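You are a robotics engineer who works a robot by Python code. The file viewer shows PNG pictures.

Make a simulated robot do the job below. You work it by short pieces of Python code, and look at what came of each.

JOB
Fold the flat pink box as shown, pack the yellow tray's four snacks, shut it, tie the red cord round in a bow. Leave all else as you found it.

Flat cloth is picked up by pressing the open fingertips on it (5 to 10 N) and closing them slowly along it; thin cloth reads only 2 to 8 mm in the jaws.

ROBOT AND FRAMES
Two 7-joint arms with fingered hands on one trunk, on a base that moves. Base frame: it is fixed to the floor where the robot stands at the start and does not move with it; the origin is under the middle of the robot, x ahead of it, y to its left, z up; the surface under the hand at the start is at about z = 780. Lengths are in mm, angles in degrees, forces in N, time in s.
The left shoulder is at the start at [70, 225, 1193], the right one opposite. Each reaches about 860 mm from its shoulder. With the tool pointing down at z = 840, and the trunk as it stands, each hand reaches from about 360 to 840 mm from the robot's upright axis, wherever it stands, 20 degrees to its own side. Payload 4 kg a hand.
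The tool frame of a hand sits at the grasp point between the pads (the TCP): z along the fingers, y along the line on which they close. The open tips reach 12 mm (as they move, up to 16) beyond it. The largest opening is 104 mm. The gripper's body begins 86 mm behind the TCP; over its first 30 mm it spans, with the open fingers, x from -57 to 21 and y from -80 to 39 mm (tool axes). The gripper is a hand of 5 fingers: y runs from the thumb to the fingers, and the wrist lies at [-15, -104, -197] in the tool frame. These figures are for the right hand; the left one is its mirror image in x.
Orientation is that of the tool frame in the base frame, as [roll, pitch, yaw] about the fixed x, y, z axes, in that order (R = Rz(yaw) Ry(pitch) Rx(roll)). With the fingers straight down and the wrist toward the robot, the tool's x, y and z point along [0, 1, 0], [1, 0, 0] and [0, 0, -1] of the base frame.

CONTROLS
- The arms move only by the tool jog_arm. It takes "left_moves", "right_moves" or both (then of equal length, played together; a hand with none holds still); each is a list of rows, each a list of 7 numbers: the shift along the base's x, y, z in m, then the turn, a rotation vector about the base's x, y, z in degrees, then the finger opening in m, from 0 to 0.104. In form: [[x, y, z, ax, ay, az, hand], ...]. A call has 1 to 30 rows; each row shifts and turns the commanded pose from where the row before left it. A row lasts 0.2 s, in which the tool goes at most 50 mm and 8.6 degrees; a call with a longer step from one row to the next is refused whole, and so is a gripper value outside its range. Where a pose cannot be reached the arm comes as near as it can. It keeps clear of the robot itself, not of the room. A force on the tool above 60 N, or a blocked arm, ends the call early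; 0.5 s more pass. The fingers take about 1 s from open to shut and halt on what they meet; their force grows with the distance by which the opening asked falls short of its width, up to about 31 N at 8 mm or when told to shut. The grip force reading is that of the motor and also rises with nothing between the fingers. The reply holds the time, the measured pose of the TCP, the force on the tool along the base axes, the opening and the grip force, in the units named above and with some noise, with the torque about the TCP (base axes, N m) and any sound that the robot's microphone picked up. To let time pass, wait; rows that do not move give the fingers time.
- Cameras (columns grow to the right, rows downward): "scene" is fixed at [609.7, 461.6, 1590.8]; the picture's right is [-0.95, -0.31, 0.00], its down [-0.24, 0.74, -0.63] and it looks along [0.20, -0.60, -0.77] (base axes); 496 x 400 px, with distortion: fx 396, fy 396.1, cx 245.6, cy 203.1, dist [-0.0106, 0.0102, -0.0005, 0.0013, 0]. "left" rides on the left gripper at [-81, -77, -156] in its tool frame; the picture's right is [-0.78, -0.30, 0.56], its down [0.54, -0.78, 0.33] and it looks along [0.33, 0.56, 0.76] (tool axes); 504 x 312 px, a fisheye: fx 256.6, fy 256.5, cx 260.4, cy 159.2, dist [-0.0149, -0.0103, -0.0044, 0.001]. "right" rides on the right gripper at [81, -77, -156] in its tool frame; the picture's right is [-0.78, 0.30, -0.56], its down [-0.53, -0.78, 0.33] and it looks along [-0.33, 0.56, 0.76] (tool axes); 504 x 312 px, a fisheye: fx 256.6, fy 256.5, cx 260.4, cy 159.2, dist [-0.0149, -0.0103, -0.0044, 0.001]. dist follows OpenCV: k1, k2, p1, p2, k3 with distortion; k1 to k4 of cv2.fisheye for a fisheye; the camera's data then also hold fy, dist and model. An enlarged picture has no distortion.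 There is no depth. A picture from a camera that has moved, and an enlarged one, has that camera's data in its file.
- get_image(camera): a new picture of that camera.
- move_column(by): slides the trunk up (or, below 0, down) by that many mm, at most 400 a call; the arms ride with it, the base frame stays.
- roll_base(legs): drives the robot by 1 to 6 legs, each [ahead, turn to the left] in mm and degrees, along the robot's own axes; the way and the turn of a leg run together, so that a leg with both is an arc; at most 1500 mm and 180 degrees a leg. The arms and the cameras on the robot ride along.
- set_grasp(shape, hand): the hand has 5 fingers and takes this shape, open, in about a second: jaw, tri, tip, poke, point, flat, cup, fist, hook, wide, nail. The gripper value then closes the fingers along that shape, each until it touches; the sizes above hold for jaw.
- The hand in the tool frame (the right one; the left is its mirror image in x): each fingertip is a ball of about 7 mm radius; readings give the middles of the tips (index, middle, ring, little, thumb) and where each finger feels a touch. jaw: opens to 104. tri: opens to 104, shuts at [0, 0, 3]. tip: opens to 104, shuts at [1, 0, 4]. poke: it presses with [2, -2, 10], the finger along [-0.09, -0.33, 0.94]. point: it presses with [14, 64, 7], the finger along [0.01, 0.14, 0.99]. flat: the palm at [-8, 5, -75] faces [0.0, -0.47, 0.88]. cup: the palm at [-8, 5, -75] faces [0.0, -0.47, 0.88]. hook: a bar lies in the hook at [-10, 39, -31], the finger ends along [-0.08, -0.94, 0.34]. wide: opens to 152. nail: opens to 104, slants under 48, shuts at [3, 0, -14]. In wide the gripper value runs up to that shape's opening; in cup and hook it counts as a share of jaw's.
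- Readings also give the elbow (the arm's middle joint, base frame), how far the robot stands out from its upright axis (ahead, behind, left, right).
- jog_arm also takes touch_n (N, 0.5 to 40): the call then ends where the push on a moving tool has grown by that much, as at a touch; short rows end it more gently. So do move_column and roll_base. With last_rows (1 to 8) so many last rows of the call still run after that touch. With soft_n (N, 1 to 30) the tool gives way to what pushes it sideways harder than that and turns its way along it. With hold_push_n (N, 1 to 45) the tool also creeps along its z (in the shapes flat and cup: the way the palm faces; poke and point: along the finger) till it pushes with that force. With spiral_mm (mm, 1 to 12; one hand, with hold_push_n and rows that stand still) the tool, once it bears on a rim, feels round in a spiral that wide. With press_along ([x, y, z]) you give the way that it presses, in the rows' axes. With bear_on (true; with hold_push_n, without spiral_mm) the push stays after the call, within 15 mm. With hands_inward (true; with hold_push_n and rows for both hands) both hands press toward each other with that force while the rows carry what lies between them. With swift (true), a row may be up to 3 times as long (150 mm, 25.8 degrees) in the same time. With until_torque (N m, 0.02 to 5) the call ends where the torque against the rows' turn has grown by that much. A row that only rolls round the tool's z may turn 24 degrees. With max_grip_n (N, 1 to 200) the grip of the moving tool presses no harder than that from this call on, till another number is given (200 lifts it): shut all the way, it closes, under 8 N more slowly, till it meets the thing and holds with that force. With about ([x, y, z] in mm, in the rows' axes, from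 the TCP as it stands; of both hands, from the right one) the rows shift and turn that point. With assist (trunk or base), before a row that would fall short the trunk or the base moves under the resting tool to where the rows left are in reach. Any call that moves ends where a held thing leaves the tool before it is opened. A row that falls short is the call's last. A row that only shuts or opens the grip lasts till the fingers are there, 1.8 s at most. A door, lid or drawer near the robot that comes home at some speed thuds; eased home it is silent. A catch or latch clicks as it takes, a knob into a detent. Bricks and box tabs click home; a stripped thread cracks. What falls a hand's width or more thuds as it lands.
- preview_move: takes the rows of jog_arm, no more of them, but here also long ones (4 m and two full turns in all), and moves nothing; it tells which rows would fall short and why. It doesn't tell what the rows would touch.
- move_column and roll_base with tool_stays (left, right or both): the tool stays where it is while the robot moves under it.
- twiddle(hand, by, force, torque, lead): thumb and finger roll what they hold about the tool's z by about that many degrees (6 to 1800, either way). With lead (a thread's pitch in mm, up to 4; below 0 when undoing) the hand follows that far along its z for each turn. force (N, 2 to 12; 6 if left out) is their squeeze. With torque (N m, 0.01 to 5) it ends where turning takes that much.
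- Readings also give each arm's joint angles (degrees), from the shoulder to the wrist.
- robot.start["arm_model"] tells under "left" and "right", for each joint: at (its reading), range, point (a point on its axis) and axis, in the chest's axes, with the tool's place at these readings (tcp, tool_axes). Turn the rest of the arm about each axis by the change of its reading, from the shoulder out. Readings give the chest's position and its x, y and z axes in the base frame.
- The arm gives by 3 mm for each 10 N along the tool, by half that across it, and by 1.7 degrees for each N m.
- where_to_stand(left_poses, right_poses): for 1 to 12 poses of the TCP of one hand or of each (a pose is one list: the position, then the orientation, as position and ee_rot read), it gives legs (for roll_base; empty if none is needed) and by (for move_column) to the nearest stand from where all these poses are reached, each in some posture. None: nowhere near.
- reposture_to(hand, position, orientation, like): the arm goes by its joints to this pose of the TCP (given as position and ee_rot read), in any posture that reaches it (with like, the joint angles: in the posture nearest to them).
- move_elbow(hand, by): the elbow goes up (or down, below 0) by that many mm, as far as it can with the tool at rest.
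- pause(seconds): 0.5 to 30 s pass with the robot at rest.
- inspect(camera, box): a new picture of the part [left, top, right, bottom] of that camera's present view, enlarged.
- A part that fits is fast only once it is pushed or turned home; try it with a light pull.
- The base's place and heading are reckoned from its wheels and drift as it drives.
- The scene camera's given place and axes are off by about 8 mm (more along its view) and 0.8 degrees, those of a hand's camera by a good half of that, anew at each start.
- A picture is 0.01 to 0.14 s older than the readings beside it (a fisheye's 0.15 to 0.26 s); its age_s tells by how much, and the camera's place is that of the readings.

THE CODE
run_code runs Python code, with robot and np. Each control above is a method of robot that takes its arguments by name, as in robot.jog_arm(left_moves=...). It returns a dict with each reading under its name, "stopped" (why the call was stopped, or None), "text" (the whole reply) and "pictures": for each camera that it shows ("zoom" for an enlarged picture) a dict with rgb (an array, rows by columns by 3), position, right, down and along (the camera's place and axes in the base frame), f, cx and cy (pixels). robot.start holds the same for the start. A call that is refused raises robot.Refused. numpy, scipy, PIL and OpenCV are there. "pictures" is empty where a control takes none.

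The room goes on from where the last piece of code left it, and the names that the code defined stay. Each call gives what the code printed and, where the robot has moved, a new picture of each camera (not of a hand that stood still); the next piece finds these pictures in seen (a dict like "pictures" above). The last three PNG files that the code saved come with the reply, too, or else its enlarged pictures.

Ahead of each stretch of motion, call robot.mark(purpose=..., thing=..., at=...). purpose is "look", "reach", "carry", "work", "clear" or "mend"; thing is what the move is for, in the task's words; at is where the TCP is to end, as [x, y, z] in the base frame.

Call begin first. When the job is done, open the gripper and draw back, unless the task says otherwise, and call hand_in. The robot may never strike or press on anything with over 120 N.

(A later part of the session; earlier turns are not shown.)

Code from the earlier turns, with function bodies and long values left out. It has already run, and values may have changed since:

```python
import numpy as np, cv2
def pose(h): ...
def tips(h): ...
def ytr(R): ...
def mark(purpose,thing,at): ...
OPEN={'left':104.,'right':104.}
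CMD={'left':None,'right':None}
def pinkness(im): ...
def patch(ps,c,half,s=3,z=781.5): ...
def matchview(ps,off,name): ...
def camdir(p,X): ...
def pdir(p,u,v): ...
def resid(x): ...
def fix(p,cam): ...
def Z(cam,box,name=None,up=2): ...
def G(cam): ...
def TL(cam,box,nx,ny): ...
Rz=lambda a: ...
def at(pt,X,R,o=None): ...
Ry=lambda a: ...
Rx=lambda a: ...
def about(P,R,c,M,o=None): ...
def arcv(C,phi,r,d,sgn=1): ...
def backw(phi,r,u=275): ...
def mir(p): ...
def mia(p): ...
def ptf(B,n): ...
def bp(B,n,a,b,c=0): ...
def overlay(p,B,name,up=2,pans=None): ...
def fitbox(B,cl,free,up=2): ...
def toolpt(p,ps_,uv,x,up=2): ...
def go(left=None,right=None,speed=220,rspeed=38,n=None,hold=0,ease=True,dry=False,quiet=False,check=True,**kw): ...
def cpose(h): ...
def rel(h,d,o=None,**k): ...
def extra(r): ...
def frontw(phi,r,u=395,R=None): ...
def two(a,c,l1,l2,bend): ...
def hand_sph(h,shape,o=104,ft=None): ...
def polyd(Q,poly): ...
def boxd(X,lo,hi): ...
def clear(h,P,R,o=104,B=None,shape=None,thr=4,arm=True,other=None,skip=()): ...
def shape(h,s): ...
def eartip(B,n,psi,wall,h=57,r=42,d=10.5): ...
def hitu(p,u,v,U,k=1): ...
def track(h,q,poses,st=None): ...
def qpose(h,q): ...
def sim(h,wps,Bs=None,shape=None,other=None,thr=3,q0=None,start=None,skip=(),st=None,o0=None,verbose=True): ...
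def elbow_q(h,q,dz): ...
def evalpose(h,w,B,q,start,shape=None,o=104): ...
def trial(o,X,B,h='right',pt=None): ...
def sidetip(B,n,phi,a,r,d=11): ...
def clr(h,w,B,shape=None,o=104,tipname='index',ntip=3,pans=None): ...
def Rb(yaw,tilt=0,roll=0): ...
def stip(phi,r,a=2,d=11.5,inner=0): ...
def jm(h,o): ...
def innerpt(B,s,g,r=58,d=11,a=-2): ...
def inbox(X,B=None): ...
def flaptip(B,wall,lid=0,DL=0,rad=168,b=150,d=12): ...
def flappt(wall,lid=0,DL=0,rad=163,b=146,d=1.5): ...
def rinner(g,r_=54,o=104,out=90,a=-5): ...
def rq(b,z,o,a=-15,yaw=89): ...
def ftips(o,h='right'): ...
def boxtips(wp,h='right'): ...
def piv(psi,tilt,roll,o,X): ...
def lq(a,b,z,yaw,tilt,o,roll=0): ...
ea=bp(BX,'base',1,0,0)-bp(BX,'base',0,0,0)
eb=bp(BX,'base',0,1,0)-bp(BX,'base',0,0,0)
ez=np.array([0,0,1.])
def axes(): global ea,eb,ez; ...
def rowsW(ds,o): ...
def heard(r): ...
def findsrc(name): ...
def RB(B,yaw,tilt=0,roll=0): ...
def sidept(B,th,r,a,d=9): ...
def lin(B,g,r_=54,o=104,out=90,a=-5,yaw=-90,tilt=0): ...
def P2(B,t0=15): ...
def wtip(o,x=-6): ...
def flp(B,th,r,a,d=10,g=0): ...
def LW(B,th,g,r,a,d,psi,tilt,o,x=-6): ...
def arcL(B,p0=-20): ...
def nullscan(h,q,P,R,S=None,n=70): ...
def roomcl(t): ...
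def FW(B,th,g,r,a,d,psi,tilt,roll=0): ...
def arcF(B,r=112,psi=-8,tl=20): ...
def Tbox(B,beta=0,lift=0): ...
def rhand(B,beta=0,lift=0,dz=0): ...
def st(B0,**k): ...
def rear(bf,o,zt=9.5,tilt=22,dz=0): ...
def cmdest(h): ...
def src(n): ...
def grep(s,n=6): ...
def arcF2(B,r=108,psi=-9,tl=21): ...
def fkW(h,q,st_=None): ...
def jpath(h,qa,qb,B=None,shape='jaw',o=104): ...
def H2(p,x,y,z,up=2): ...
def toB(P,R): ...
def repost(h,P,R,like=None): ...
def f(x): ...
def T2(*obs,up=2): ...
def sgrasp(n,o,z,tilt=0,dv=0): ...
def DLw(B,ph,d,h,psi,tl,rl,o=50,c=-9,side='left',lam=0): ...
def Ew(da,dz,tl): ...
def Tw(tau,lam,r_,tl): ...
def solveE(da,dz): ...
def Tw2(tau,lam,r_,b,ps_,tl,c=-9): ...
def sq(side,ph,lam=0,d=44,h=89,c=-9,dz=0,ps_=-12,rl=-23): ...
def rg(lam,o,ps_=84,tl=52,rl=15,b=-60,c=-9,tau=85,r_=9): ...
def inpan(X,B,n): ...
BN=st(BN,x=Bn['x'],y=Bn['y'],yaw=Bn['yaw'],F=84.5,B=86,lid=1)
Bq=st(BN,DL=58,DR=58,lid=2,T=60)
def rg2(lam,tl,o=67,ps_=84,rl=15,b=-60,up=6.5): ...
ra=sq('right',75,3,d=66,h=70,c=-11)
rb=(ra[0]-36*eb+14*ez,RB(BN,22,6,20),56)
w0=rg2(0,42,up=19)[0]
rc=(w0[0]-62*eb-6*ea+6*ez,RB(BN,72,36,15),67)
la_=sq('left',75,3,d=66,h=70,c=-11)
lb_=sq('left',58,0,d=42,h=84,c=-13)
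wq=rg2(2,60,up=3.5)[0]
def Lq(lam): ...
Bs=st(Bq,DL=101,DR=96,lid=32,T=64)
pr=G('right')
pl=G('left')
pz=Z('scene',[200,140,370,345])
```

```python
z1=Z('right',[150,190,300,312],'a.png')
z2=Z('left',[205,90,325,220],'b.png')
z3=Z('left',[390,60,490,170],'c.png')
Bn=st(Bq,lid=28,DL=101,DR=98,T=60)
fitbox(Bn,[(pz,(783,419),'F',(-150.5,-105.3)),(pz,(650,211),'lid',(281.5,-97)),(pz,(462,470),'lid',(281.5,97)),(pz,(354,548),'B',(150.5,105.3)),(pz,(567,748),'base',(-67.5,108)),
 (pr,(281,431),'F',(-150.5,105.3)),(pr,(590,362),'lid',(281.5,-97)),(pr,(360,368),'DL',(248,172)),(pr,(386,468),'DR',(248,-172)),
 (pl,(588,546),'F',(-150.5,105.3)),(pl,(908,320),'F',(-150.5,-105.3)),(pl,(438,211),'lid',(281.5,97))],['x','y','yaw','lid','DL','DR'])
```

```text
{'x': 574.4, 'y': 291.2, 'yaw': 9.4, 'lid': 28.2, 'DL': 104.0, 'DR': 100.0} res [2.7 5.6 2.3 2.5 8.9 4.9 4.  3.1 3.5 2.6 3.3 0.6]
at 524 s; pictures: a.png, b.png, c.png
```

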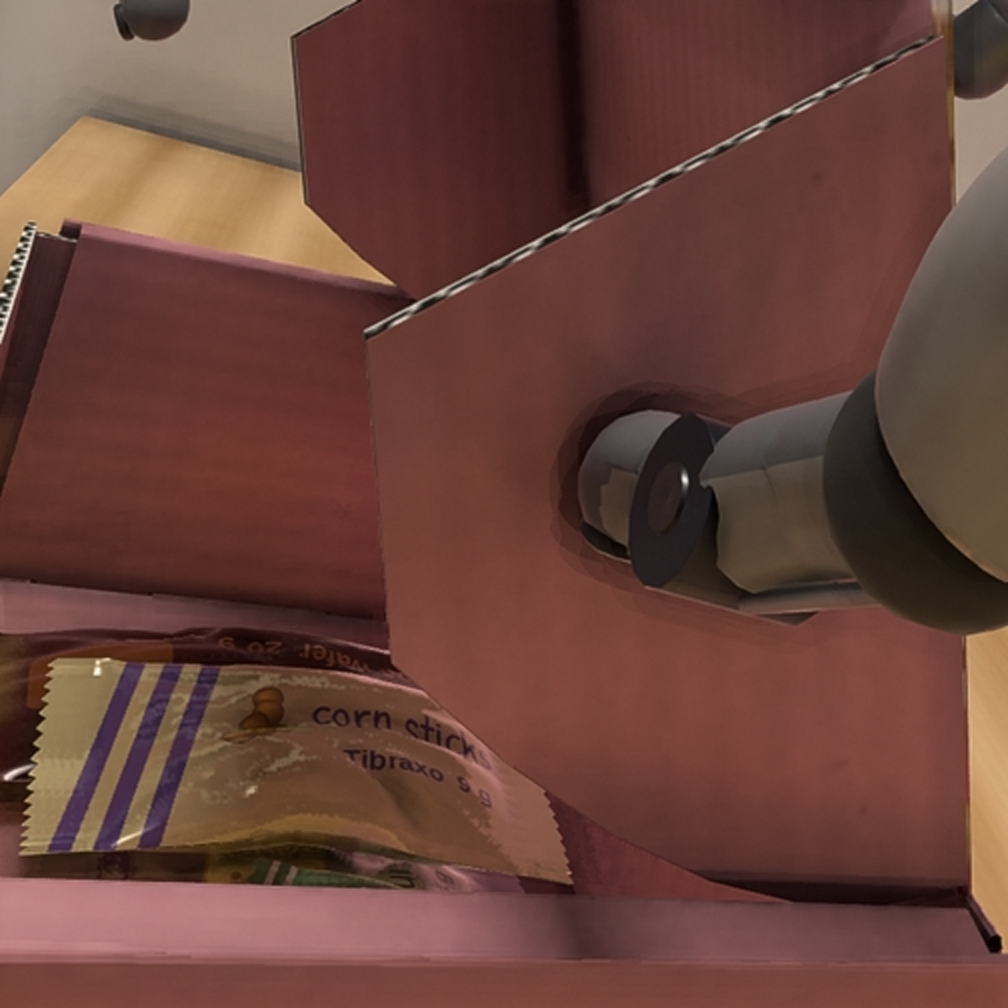

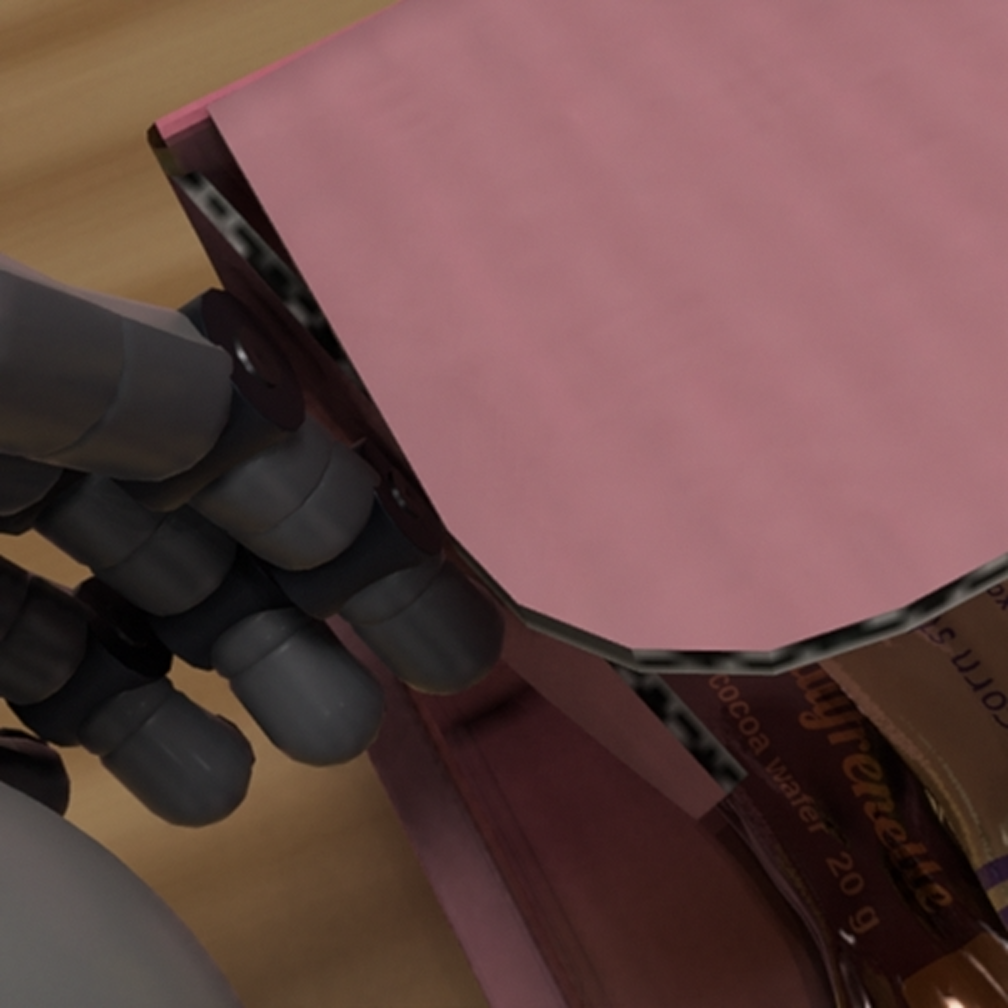

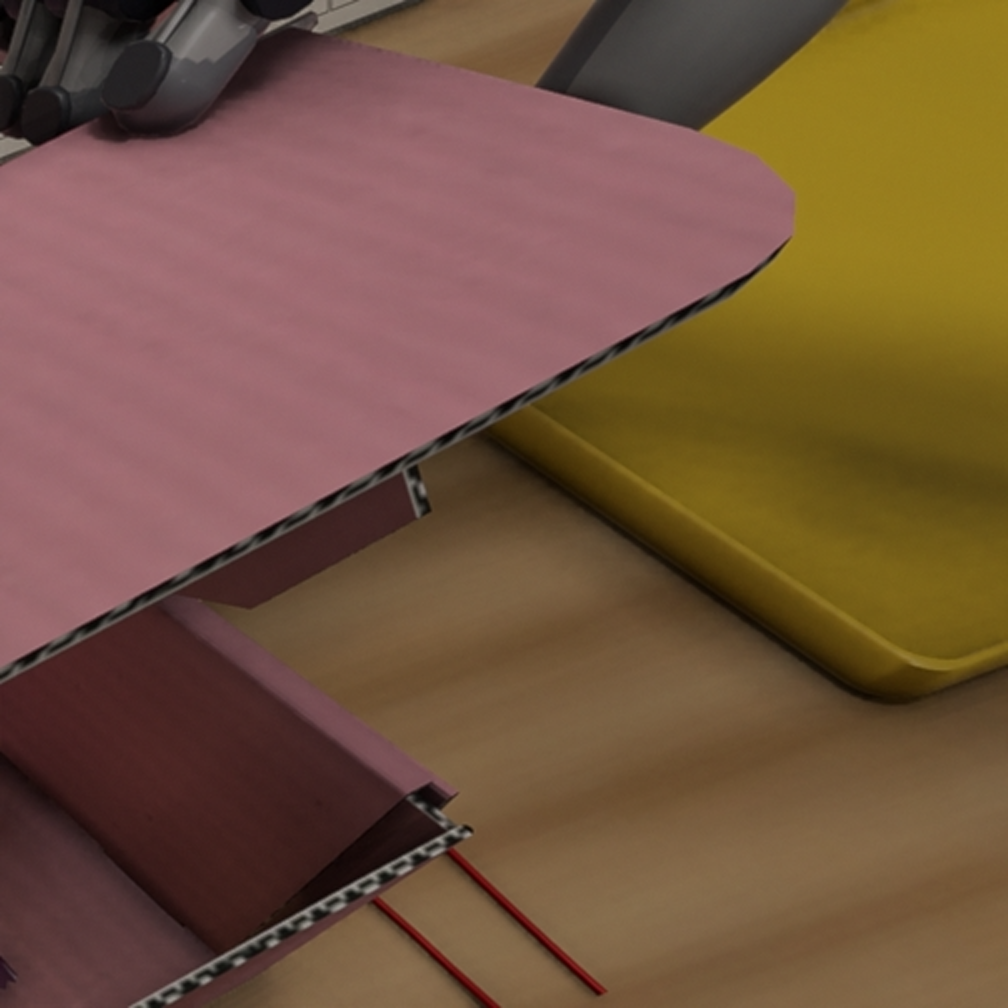

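```python
BN=st(BN,x=577,y=290,yaw=10.5); BX=BN; axes(); Bq=st(Bq,x=577,y=290,yaw=10.5)
def arcd(d,h,t0,t1):
    f=lambda t: -(h*np.sin(np.radians(t))+d*np.cos(np.radians(t)))*ea+(h*np.cos(np.radians(t))-d*np.sin(np.radians(t)))*ez
    return f(t1)-f(t0)
PRc,RRc=CMD['right']; PLc,RLc=CMD['left']
r=go(right=[(PRc+arcd(0,131,24,t),RRc,67) for t in(32,40,47)],left=[(PLc+arcd(42,84,24,t)+k*eb,RLc,50) for t,k in((32,0),(40,1),(46,3))],speed=35,hold=1)
Bs=st(Bq,DL=96,DR=92,lid=51,T=62)
print(inbox(np.array(tips('right'))))
pr=G('right'); overlay(pr,Bs,'a.png'); pl=G('left'); overlay(pl,Bs,'b.png')
pz=Z('scene',[220,170,380,345]); overlay(pz,Bs,'c.png')
```

```text
>>  left_touch: [[-11.5, 33.4, 4.2], -, -, -, -] | right_touch: [[3.9, 37.2, 6.1], [-8.4, 35.2, 6.9], -, -, [0.1, -39.1, 9.7]]
L [510.8 390.9 890.4] ytr [  0.2   0.1 -23.2] F [-0.4  1.6 -0.3] w 49.9 g 0.0 el [142 439 912] q [ 12  27   3 112  53 -86   7]
R [552.6 200.5 923.3] ytr [96.6 60.2 15. ] F [-0.7  0.3  3.6] w 67.2 g 0.6 el [ 347 -201  890] q [ 16  14 -22  90 110 -57 -67]
[[ -37.2  -59.8  175.3]
 [ -19.7  -61.1  169.4]
 [  -5.9  -69.2  160.2]
 [  11.9  -81.   164.2]
 [ -52.3 -101.5  104.1]]
at 526 s; pictures: scene, right, left, a.png, b.png, c.png
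```

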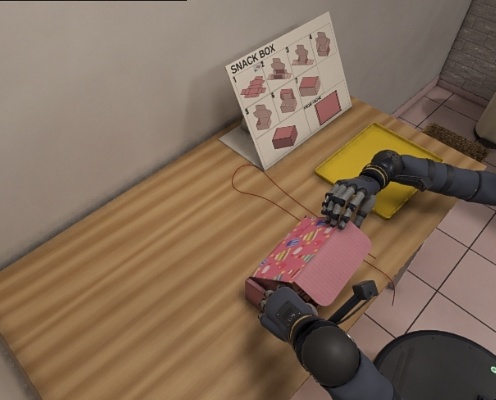

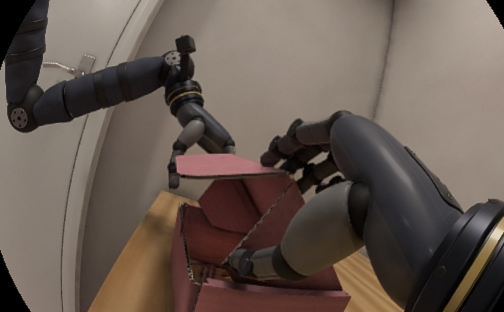

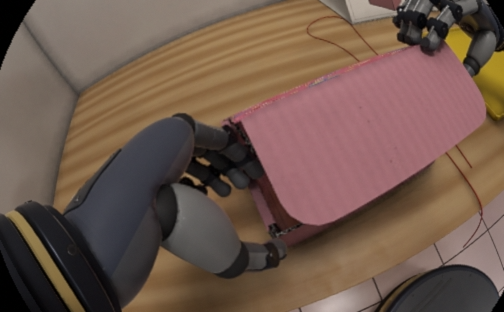

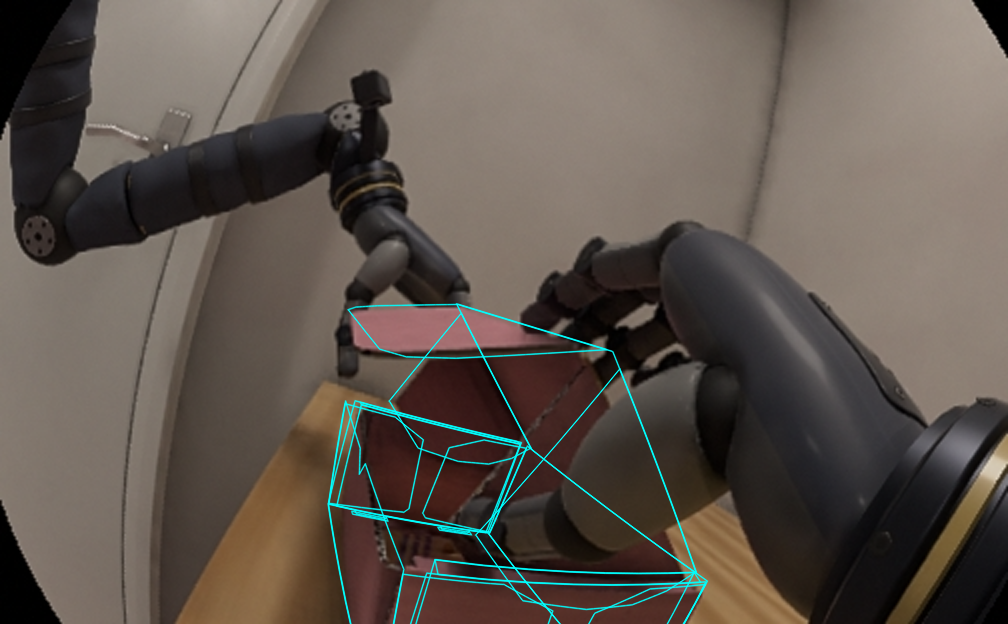

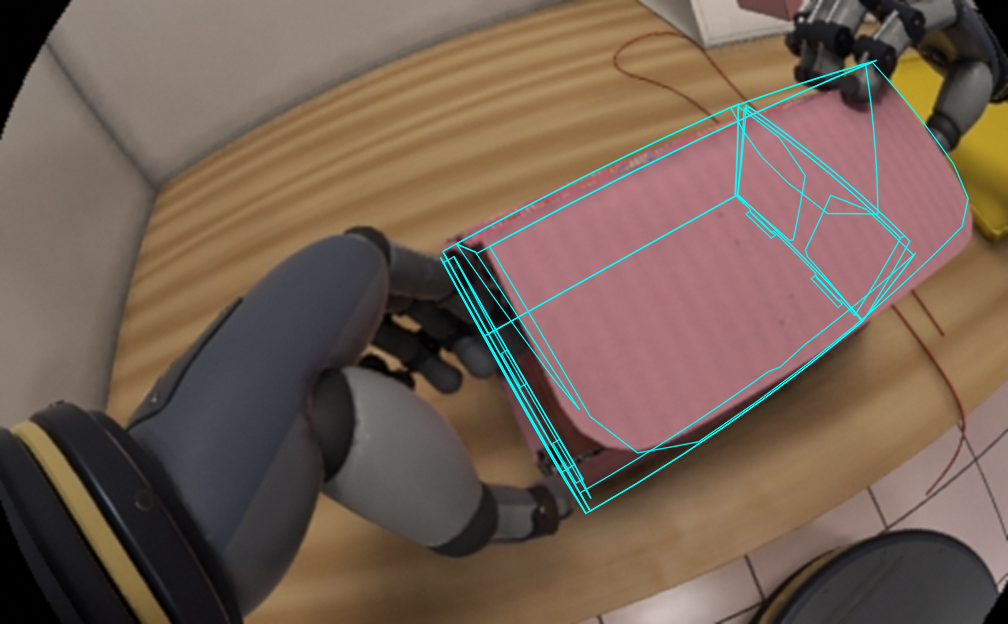

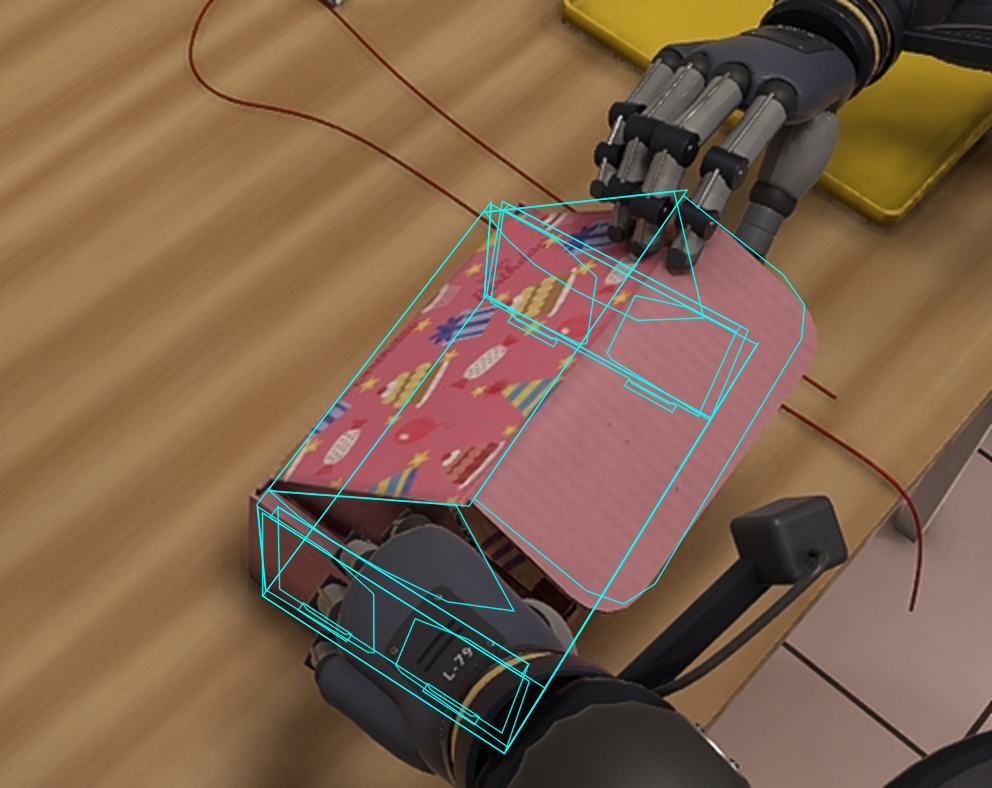

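```python
z1=Z('right',[150,130,370,312],'a.png')
z2=Z('left',[205,100,345,260],'b.png')
```

```text
at 526 s; pictures: a.png, b.png
```

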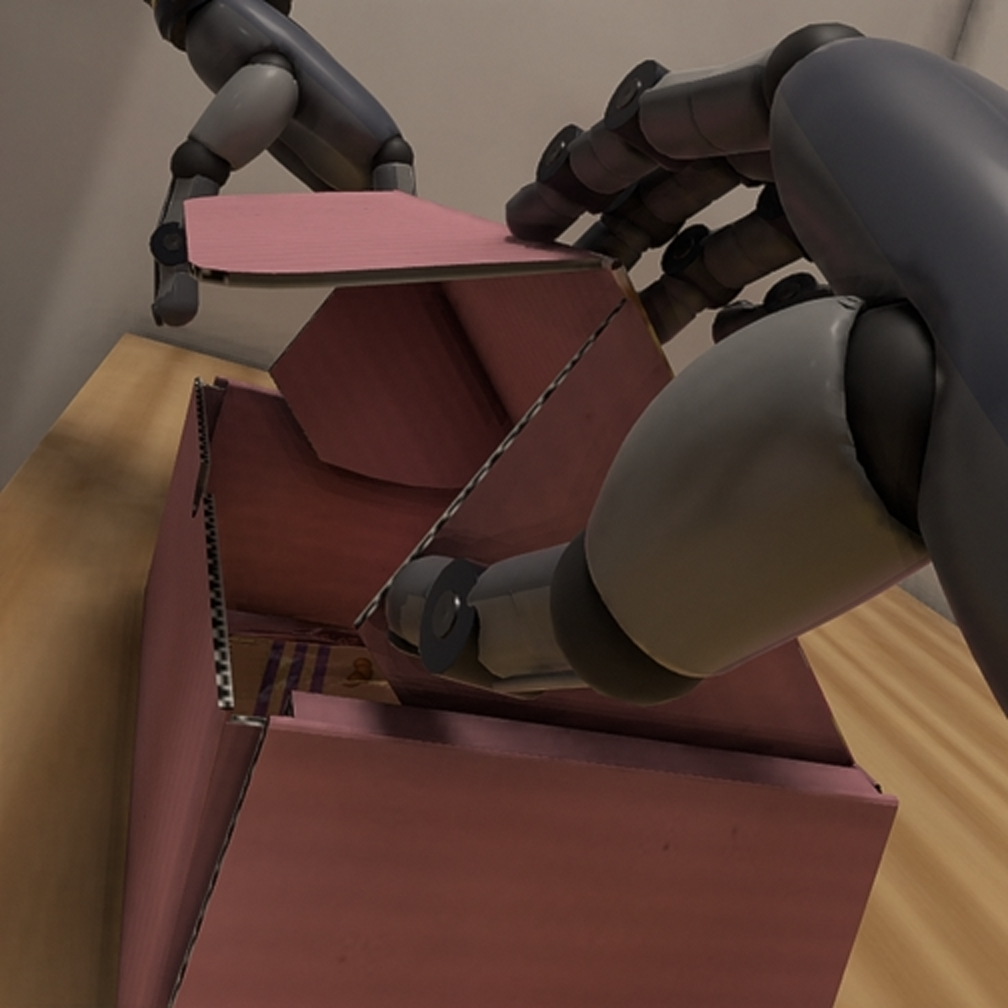

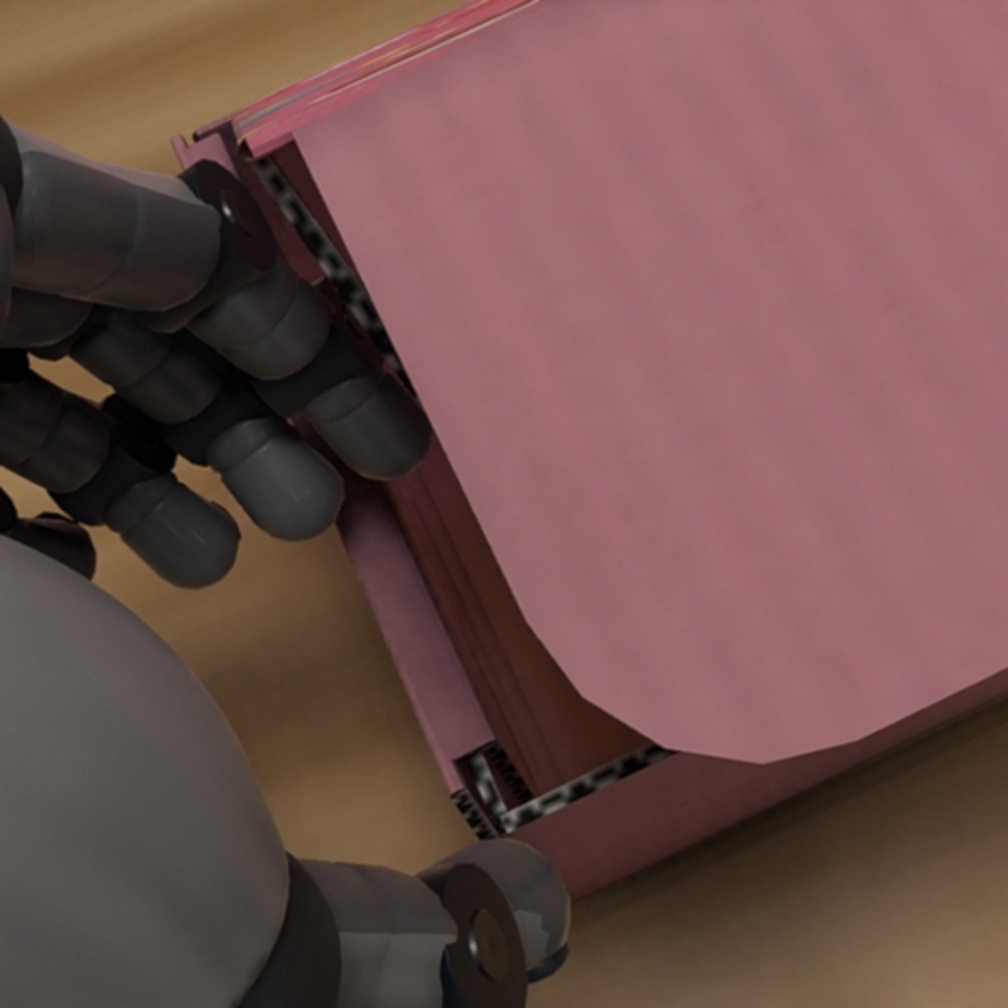

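```python
Bn=st(Bq,lid=51,DL=98,DR=96,T=62,B=88)
fitbox(Bn,[(z1,(225,708),'F',(-150.5,-105.3)),(z1,(199,379),'F',(-150.5,105.3)),(z1,(897,802),'SR',(68.5,-192)),(z1,(268,725),'SR',(-68.5,-192)),(z1,(620,265),'lid',(281.5,-97)),(z1,(358,627),'DR',(248,-172)),(z1,(270,373),'DL',(248,172)),(z1,(186,200),'T',(359.5,71)),
 (z2,(508,825),'F',(-150.5,105.3)),(z2,(455,790),'SL',(-68.5,192)),(z2,(174,140),'SL',(68.5,192)),(z2,(246,148),'lid',(281.5,97)),(z2,(765,764),'T',(353,87)),
 (pz,(251,497),'SL',(68.5,192)),(pz,(252,585),'base',(67.5,108)),(pz,(468,506),'lid',(281.5,97)),(pz,(817,327),'T',(353,-87))],['x','y','yaw','F','B','lid','T','DL','DR'])
overlay(z1,Bn,'a.png')
for tau in (62,90,105,112,120): print(tau,inbox(bp(st(Bn,T=tau),'T',359.5,0),Bn),inbox(bp(st(Bn,T=tau,lid=Bn['lid']+8),'T',359.5,0),Bn))
print(inbox(bp(Bn,'F',-150.5,50),Bn),inbox(bp(Bn,'lid',281.5,0),Bn),inbox(bp(Bn,'lid',150.5,0),Bn))
```

```text
{'x': 578.8, 'y': 289.5, 'yaw': 6.6, 'F': 85.9, 'B': 89.6, 'lid': 47.9, 'T': 62.7, 'DL': 105.6, 'DR': 91.3} res [2.6 2.8 3.  2.3 1.9 0.6 0.2 3.3 1.1 3.8 1.  2.2 6.8 2.  3.9 2.4 0.3]
62 [-102.     0.   145.5] [-109.     0.   121.3]
90 [-81.2   0.  114.1] [-84.   0.  93.]
105 [-64.5  -0.  102.4] [-65.9   0.   83.7]
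112 [-55.8  -0.   98.5] [-56.8   0.   81.1]
120 [-45.4   0.   95.4] [-46.   -0.   79.5]
[-73.4  50.   82.8] [-28.5  -0.  171.5] [68.1 -0.  83. ]
at 526 s; pictures: a.png
```

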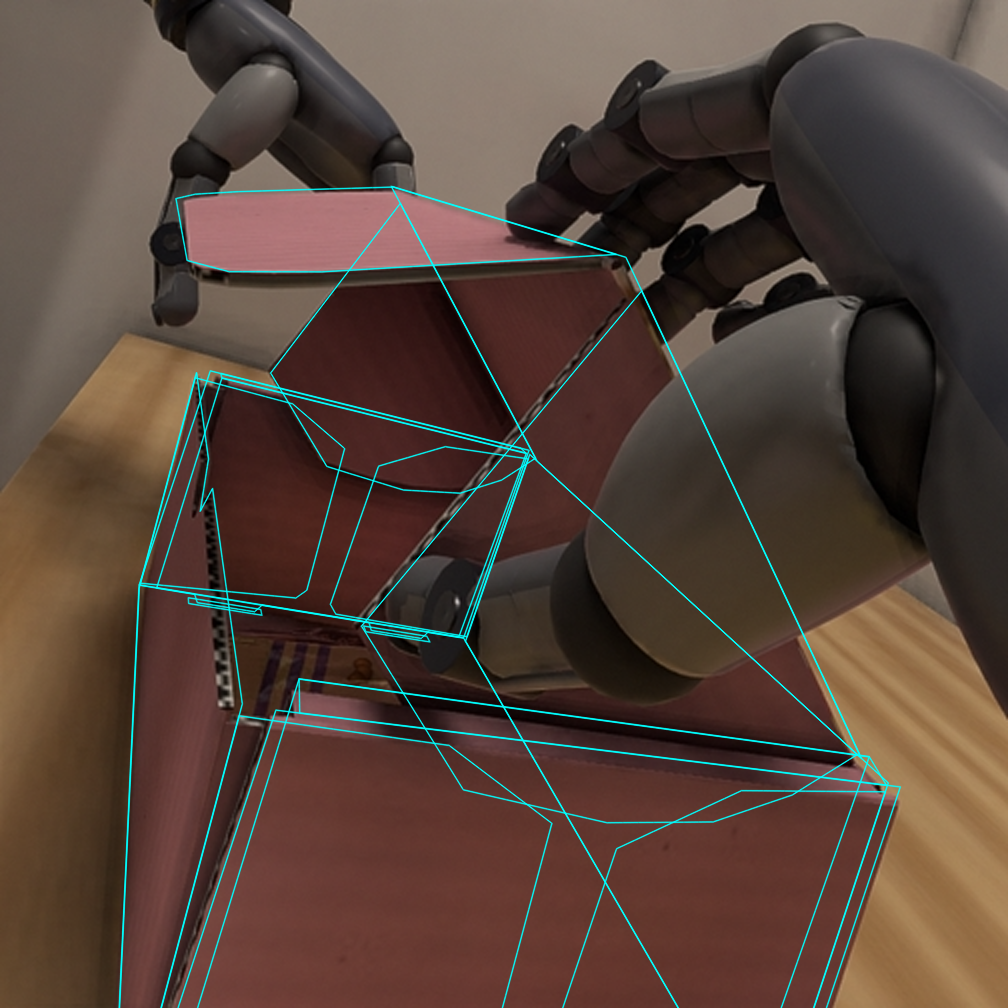

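```python
BN=st(BN,x=Bn['x'],y=Bn['y'],yaw=Bn['yaw'],F=85.5,B=89.5); BX=BN; axes()
Bk=st(BN,lid=48,T=62,DL=92,DR=92)
def tk(tau,lid,r_,b=22,c=-9,tl=14,rl=-6,ps_=-22,o=50):
    Bs=st(Bk,T=tau,lid=lid); return at(ftips(o,'left')[1],bp(Bs,'T',281.5+r_,b,c),RB(BN,ps_,tl,rl),o),Bs
PL,RL=pose('left')
l1=(PL+26*eb+6*ez,RL,50); l2=(PL+32*eb-45*ea+72*ez,RB(BN,-18,6,-16),50)
K=[tk(62,48,60,b=60,c=-30),tk(62,48,60,c=-15),tk(80,48,60),tk(96,48,59),tk(109,48,57),tk(109,58,52),tk(106,67,41)]
sim('left',[l1,l2]+[k[0] for k in K],[Bk,Bk]+[k[1] for k in K],'jaw',thr=4,other=(*pose('right'),67,'jaw'))
for k in K: print(boxtips(k[0],'left')[[1,4]].tolist(), inbox(bp(k[1],'T',359.5,0)))
```

```text
0 [508 417 896] q [ 13  29   5 110  57 -87   5] el [138 452 918]  
  1 [462 418 962] q [ 11  35  12 121  66 -92   0] el [119 478 935]  
  2 [444 336 960] q [  2  29   6 140  51 -86   2] el [ 87 439 908]  
  3 [453 299 946] q [  3  26  -3 141  42 -85   5] el [ 97 419 897]  
  4 [462 300 922] q [  1  25  -4 138  40 -80   2] el [ 86 411 894]  middle-T -1, ring-T -3
  5 [472 301 910] q [  1  24  -5 135  39 -78   0] el [ 87 408 892]  middle-T -1, ring-T -5, little-T 1
  6 [483 302 903] q [  2  24  -6 132  39 -77  -1] el [ 94 406 891]  middle-T -1, ring-T -6, little-T -3
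  7 [480 302 885] q [ -1  23  -6 131  38 -74  -3] el [ 79 401 890]  middle-lid 2, ring-lid -1, middle-T -8, ring-T -10, little-T -6
  8 [477 301 876] q [ -3  23  -6 131  38 -72  -4] el [ 71 398 889]  middle-lid -8, ring-lid -9, index-T 4, middle-T -9, ring-T -8, little-T -7
[[-94.9, 60.0, 179.7], [-158.4, 72.2, 166.7]] [-101.9   -0.   145.5]
[[-89.9, 22.0, 165.6], [-153.4, 34.2, 152.6]] [-101.9   -0.   145.5]
[[-81.4, 22.0, 142.1], [-144.9, 34.2, 129.1]] [-90.2  -0.  124. ]
[[-70.7, 22.0, 129.4], [-134.2, 34.2, 116.4]] [-74.8  -0.  108.8]
[[-59.3, 22.0, 122.8], [-122.8, 34.2, 109.8]] [-59.5  -0.  100. ]
[[-63.2, 22.0, 104.9], [-126.6, 34.2, 91.9]] [-60.5  -0.   77.5]
[[-66.2, 22.0, 95.8], [-129.7, 34.2, 82.7]] [-62.1   0.   57.9]
at 526 s; pictures: none, as the robot has not moved
```

```python
def tk(tau,lid,r_,b=40,c=-9,tl=12,rl=-8,ps_=-25,o=50):
    Bs=st(Bk,T=tau,lid=lid); return at(ftips(o,'left')[2],bp(Bs,'T',281.5+r_,b,c),RB(BN,ps_,tl,rl),o),Bs
K=[tk(62,48,60,b=85,c=-28),tk(62,48,60,c=-16),tk(80,48,60,tl=14),tk(96,48,59,tl=18),tk(109,48,57,tl=22),tk(109,55,53,tl=28),tk(107,62,47,tl=34)]
sim('left',[l1,l2]+[k[0] for k in K],[Bk,Bk]+[k[1] for k in K],'jaw',thr=3)
Tm=np.array(tips('right')); print('now',inpan(Tm[1],Bk,'lid')-[281.5,0,0],inpan(Tm[0],Bk,'T')-[281.5,0,0], ytr(Rz(-BN['yaw'])@pose('right')[1]))
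off=inpan(Tm[1],Bk,'lid')
def rl_(lid,tl,rl,tau=100,dc=0,ps_=89):
    Bs=st(Bk,lid=lid,T=tau); return at(ftips(67)[1],bp(Bs,'lid',off[0],off[1],off[2]+dc),RB(BN,ps_,tl,rl),67),Bs
RW_=[rl_(48,40,13,62),rl_(55,38,10,109),rl_(62,34,7,107),rl_(75,28,2,100),rl_(88,24,-2,92)]
sim('right',[w[0] for w in RW_],[w[1] for w in RW_],'jaw',thr=3)
```

```text
0 [508 417 896] q [ 13  29   5 110  57 -87   5] el [138 452 918]  
  1 [462 418 962] q [ 11  35  12 121  66 -92   0] el [119 478 935]  
  2 [436 346 958] q [  3  31   9 137  58 -87  -1] el [ 86 448 914]  
  3 [445 302 947] q [  4  27   0 140  49 -87   3] el [ 99 428 902]  
  4 [454 303 921] q [ -1  26  -1 137  47 -80  -2] el [ 79 414 896]  middle-T 2, ring-T -1
  5 [465 303 906] q [ -4  24   0 134  46 -73  -7] el [ 63 400 891]  ring-T -1
  6 [477 304 897] q [ -6  22   0 132  47 -66 -11] el [ 54 389 888]  ring-T -1, little-T 2
  7 [475 303 882] q [-13  21   2 130  50 -55 -18] el [ 23 372 888]  ring-T -1, little-T 2
  8 [474 302 870] q [-18  20   2 128  56 -45 -27] el [ -2 361 892]  ring-T -1, little-T 2
now [ -9.6 -61.6  -5.9] [  4.8 -61.5  -5.7] [89.98315497 60.2        15.        ]
  0 [556 191 932] q [ 28  22 -32  97  95 -58 -45] el [ 406 -231  929]  index-lid -1, middle-lid -4, index-T -6
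  1 [548 190 922] q [ 27  23 -33  99  93 -57 -46] el [ 402 -236  927]  index-lid -1, middle-lid -4, index-T -4
  2 [541 187 911] q [ 27  25 -35 101  88 -57 -44] el [ 404 -242  930]  index-lid -1, middle-lid -4, index-T -4
  3 [531 184 889] q [ 27  26 -39 104  80 -56 -42] el [ 404 -248  932]  index-lid -0, middle-lid -4, index-T -2
  4 [527 183 864] q [ 26  26 -42 105  73 -55 -42] el [ 399 -250  930]  index-lid 0, middle-lid -4, ring-lid 1, index-T -0
at 526 s; pictures: none, as the robot has not moved
```

```python
mark('reach','tuck flap of the lid',K[1][0][0])
w=RW_[0][0]; w=(w[0]+(CMD['right'][0]-pose('right')[0]),w[1],67); dcmd=CMD['right'][0]-pose('right')[0]; print(dcmd)
r=go(left=[l1,l2,K[0][0],K[1][0]],right=[w],speed=120)
z1=Z('right',[130,130,350,312],'a.png')
pl=G('left'); overlay(pl,Bk,'b.png')
```

```text
[ 1.000707   -0.76228008 -2.18553675]
  >> stopped in row 5 (right hand): the held thing left the tool; the commanded pose is now the measured one right_touch: [[2.9, 38.9, 6.6], [-7.1, 37.3, 7.1], -, -, -]
L [495.4 415.6 917. ] ytr [ -3.7   2.6 -20.9] F [ 0.3 -0.2  0.5] w 49.9 g 0.0 el [130 459 920] q [ 12  31   7 114  60 -88   4]
R [551.9 198.1 925.4] ytr [96.5 55.9 14.6] F [-0.4 -0.4  2.5] w 69.0 g 0.0 el [ 355 -213  897] q [ 18  16 -24  92 107 -56 -62]
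at 527 s; pictures: scene, right, left, a.png, b.png
```

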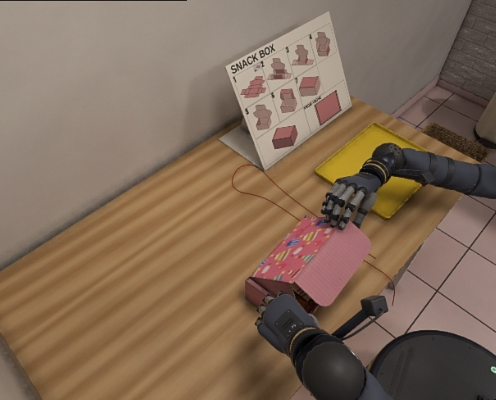

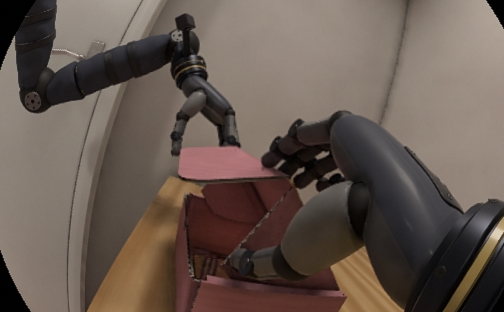

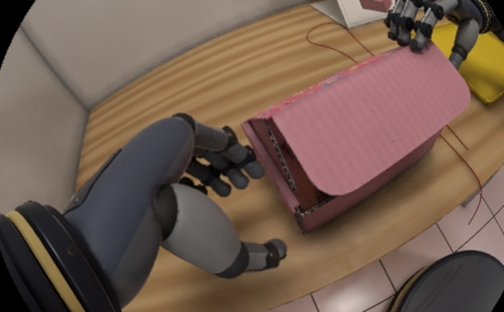

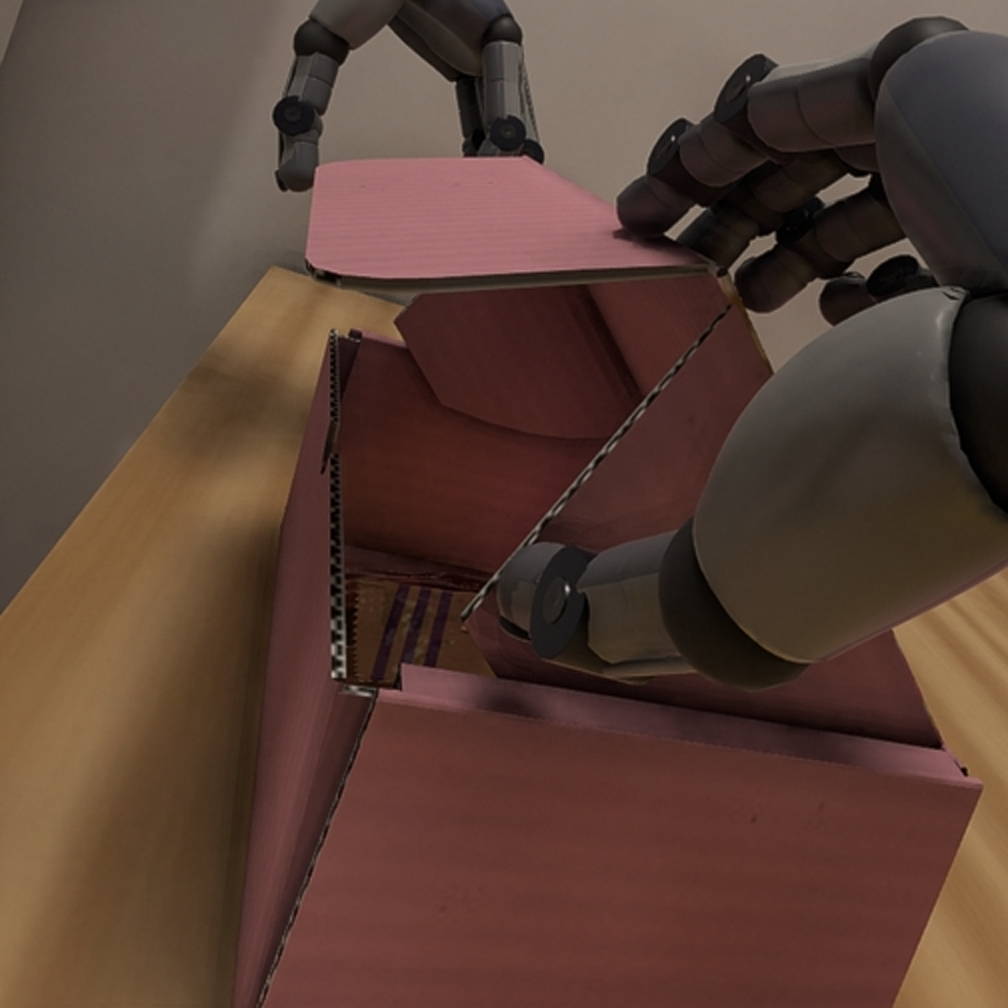

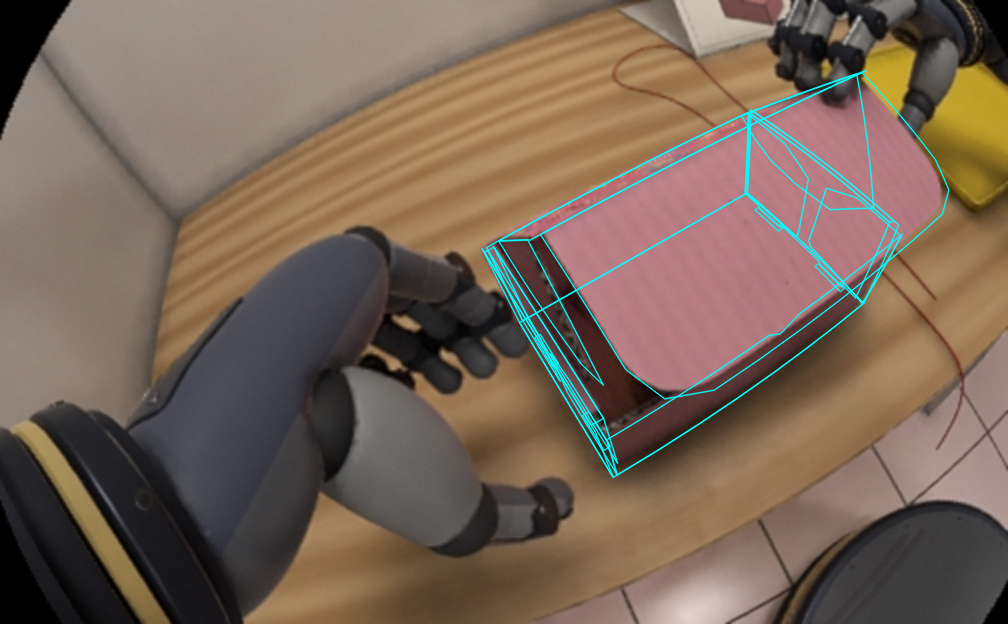

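```python
OPEN['right']=67; OPEN['left']=50
r=go(left=[l2,K[0][0],K[1][0]],right=[w],speed=120)
z1=Z('right',[130,130,350,312],'a.png')
pl=G('left'); overlay(pl,Bk,'b.png')
```

```text
>>  right_touch: [[3.0, 36.5, 7.2], [-6.8, 39.8, 12.4], -, -, -]
L [445.4 300.4 946.3] ytr [-18.1  11.9  -8.3] F [ 0.2 -0.2 -0.3] w 49.9 g 0.0 el [ 99 432 900] q [  4  27   0 140  49 -87   4]
R [556.4 191.6 931. ] ytr [95.4 40.1 12.9] F [-1.1  0.8  3.7] w 67.8 g 0.1 el [ 404 -232  928] q [ 28  22 -31  97  95 -58 -45]
at 530 s; pictures: scene, right, left, a.png, b.png
```

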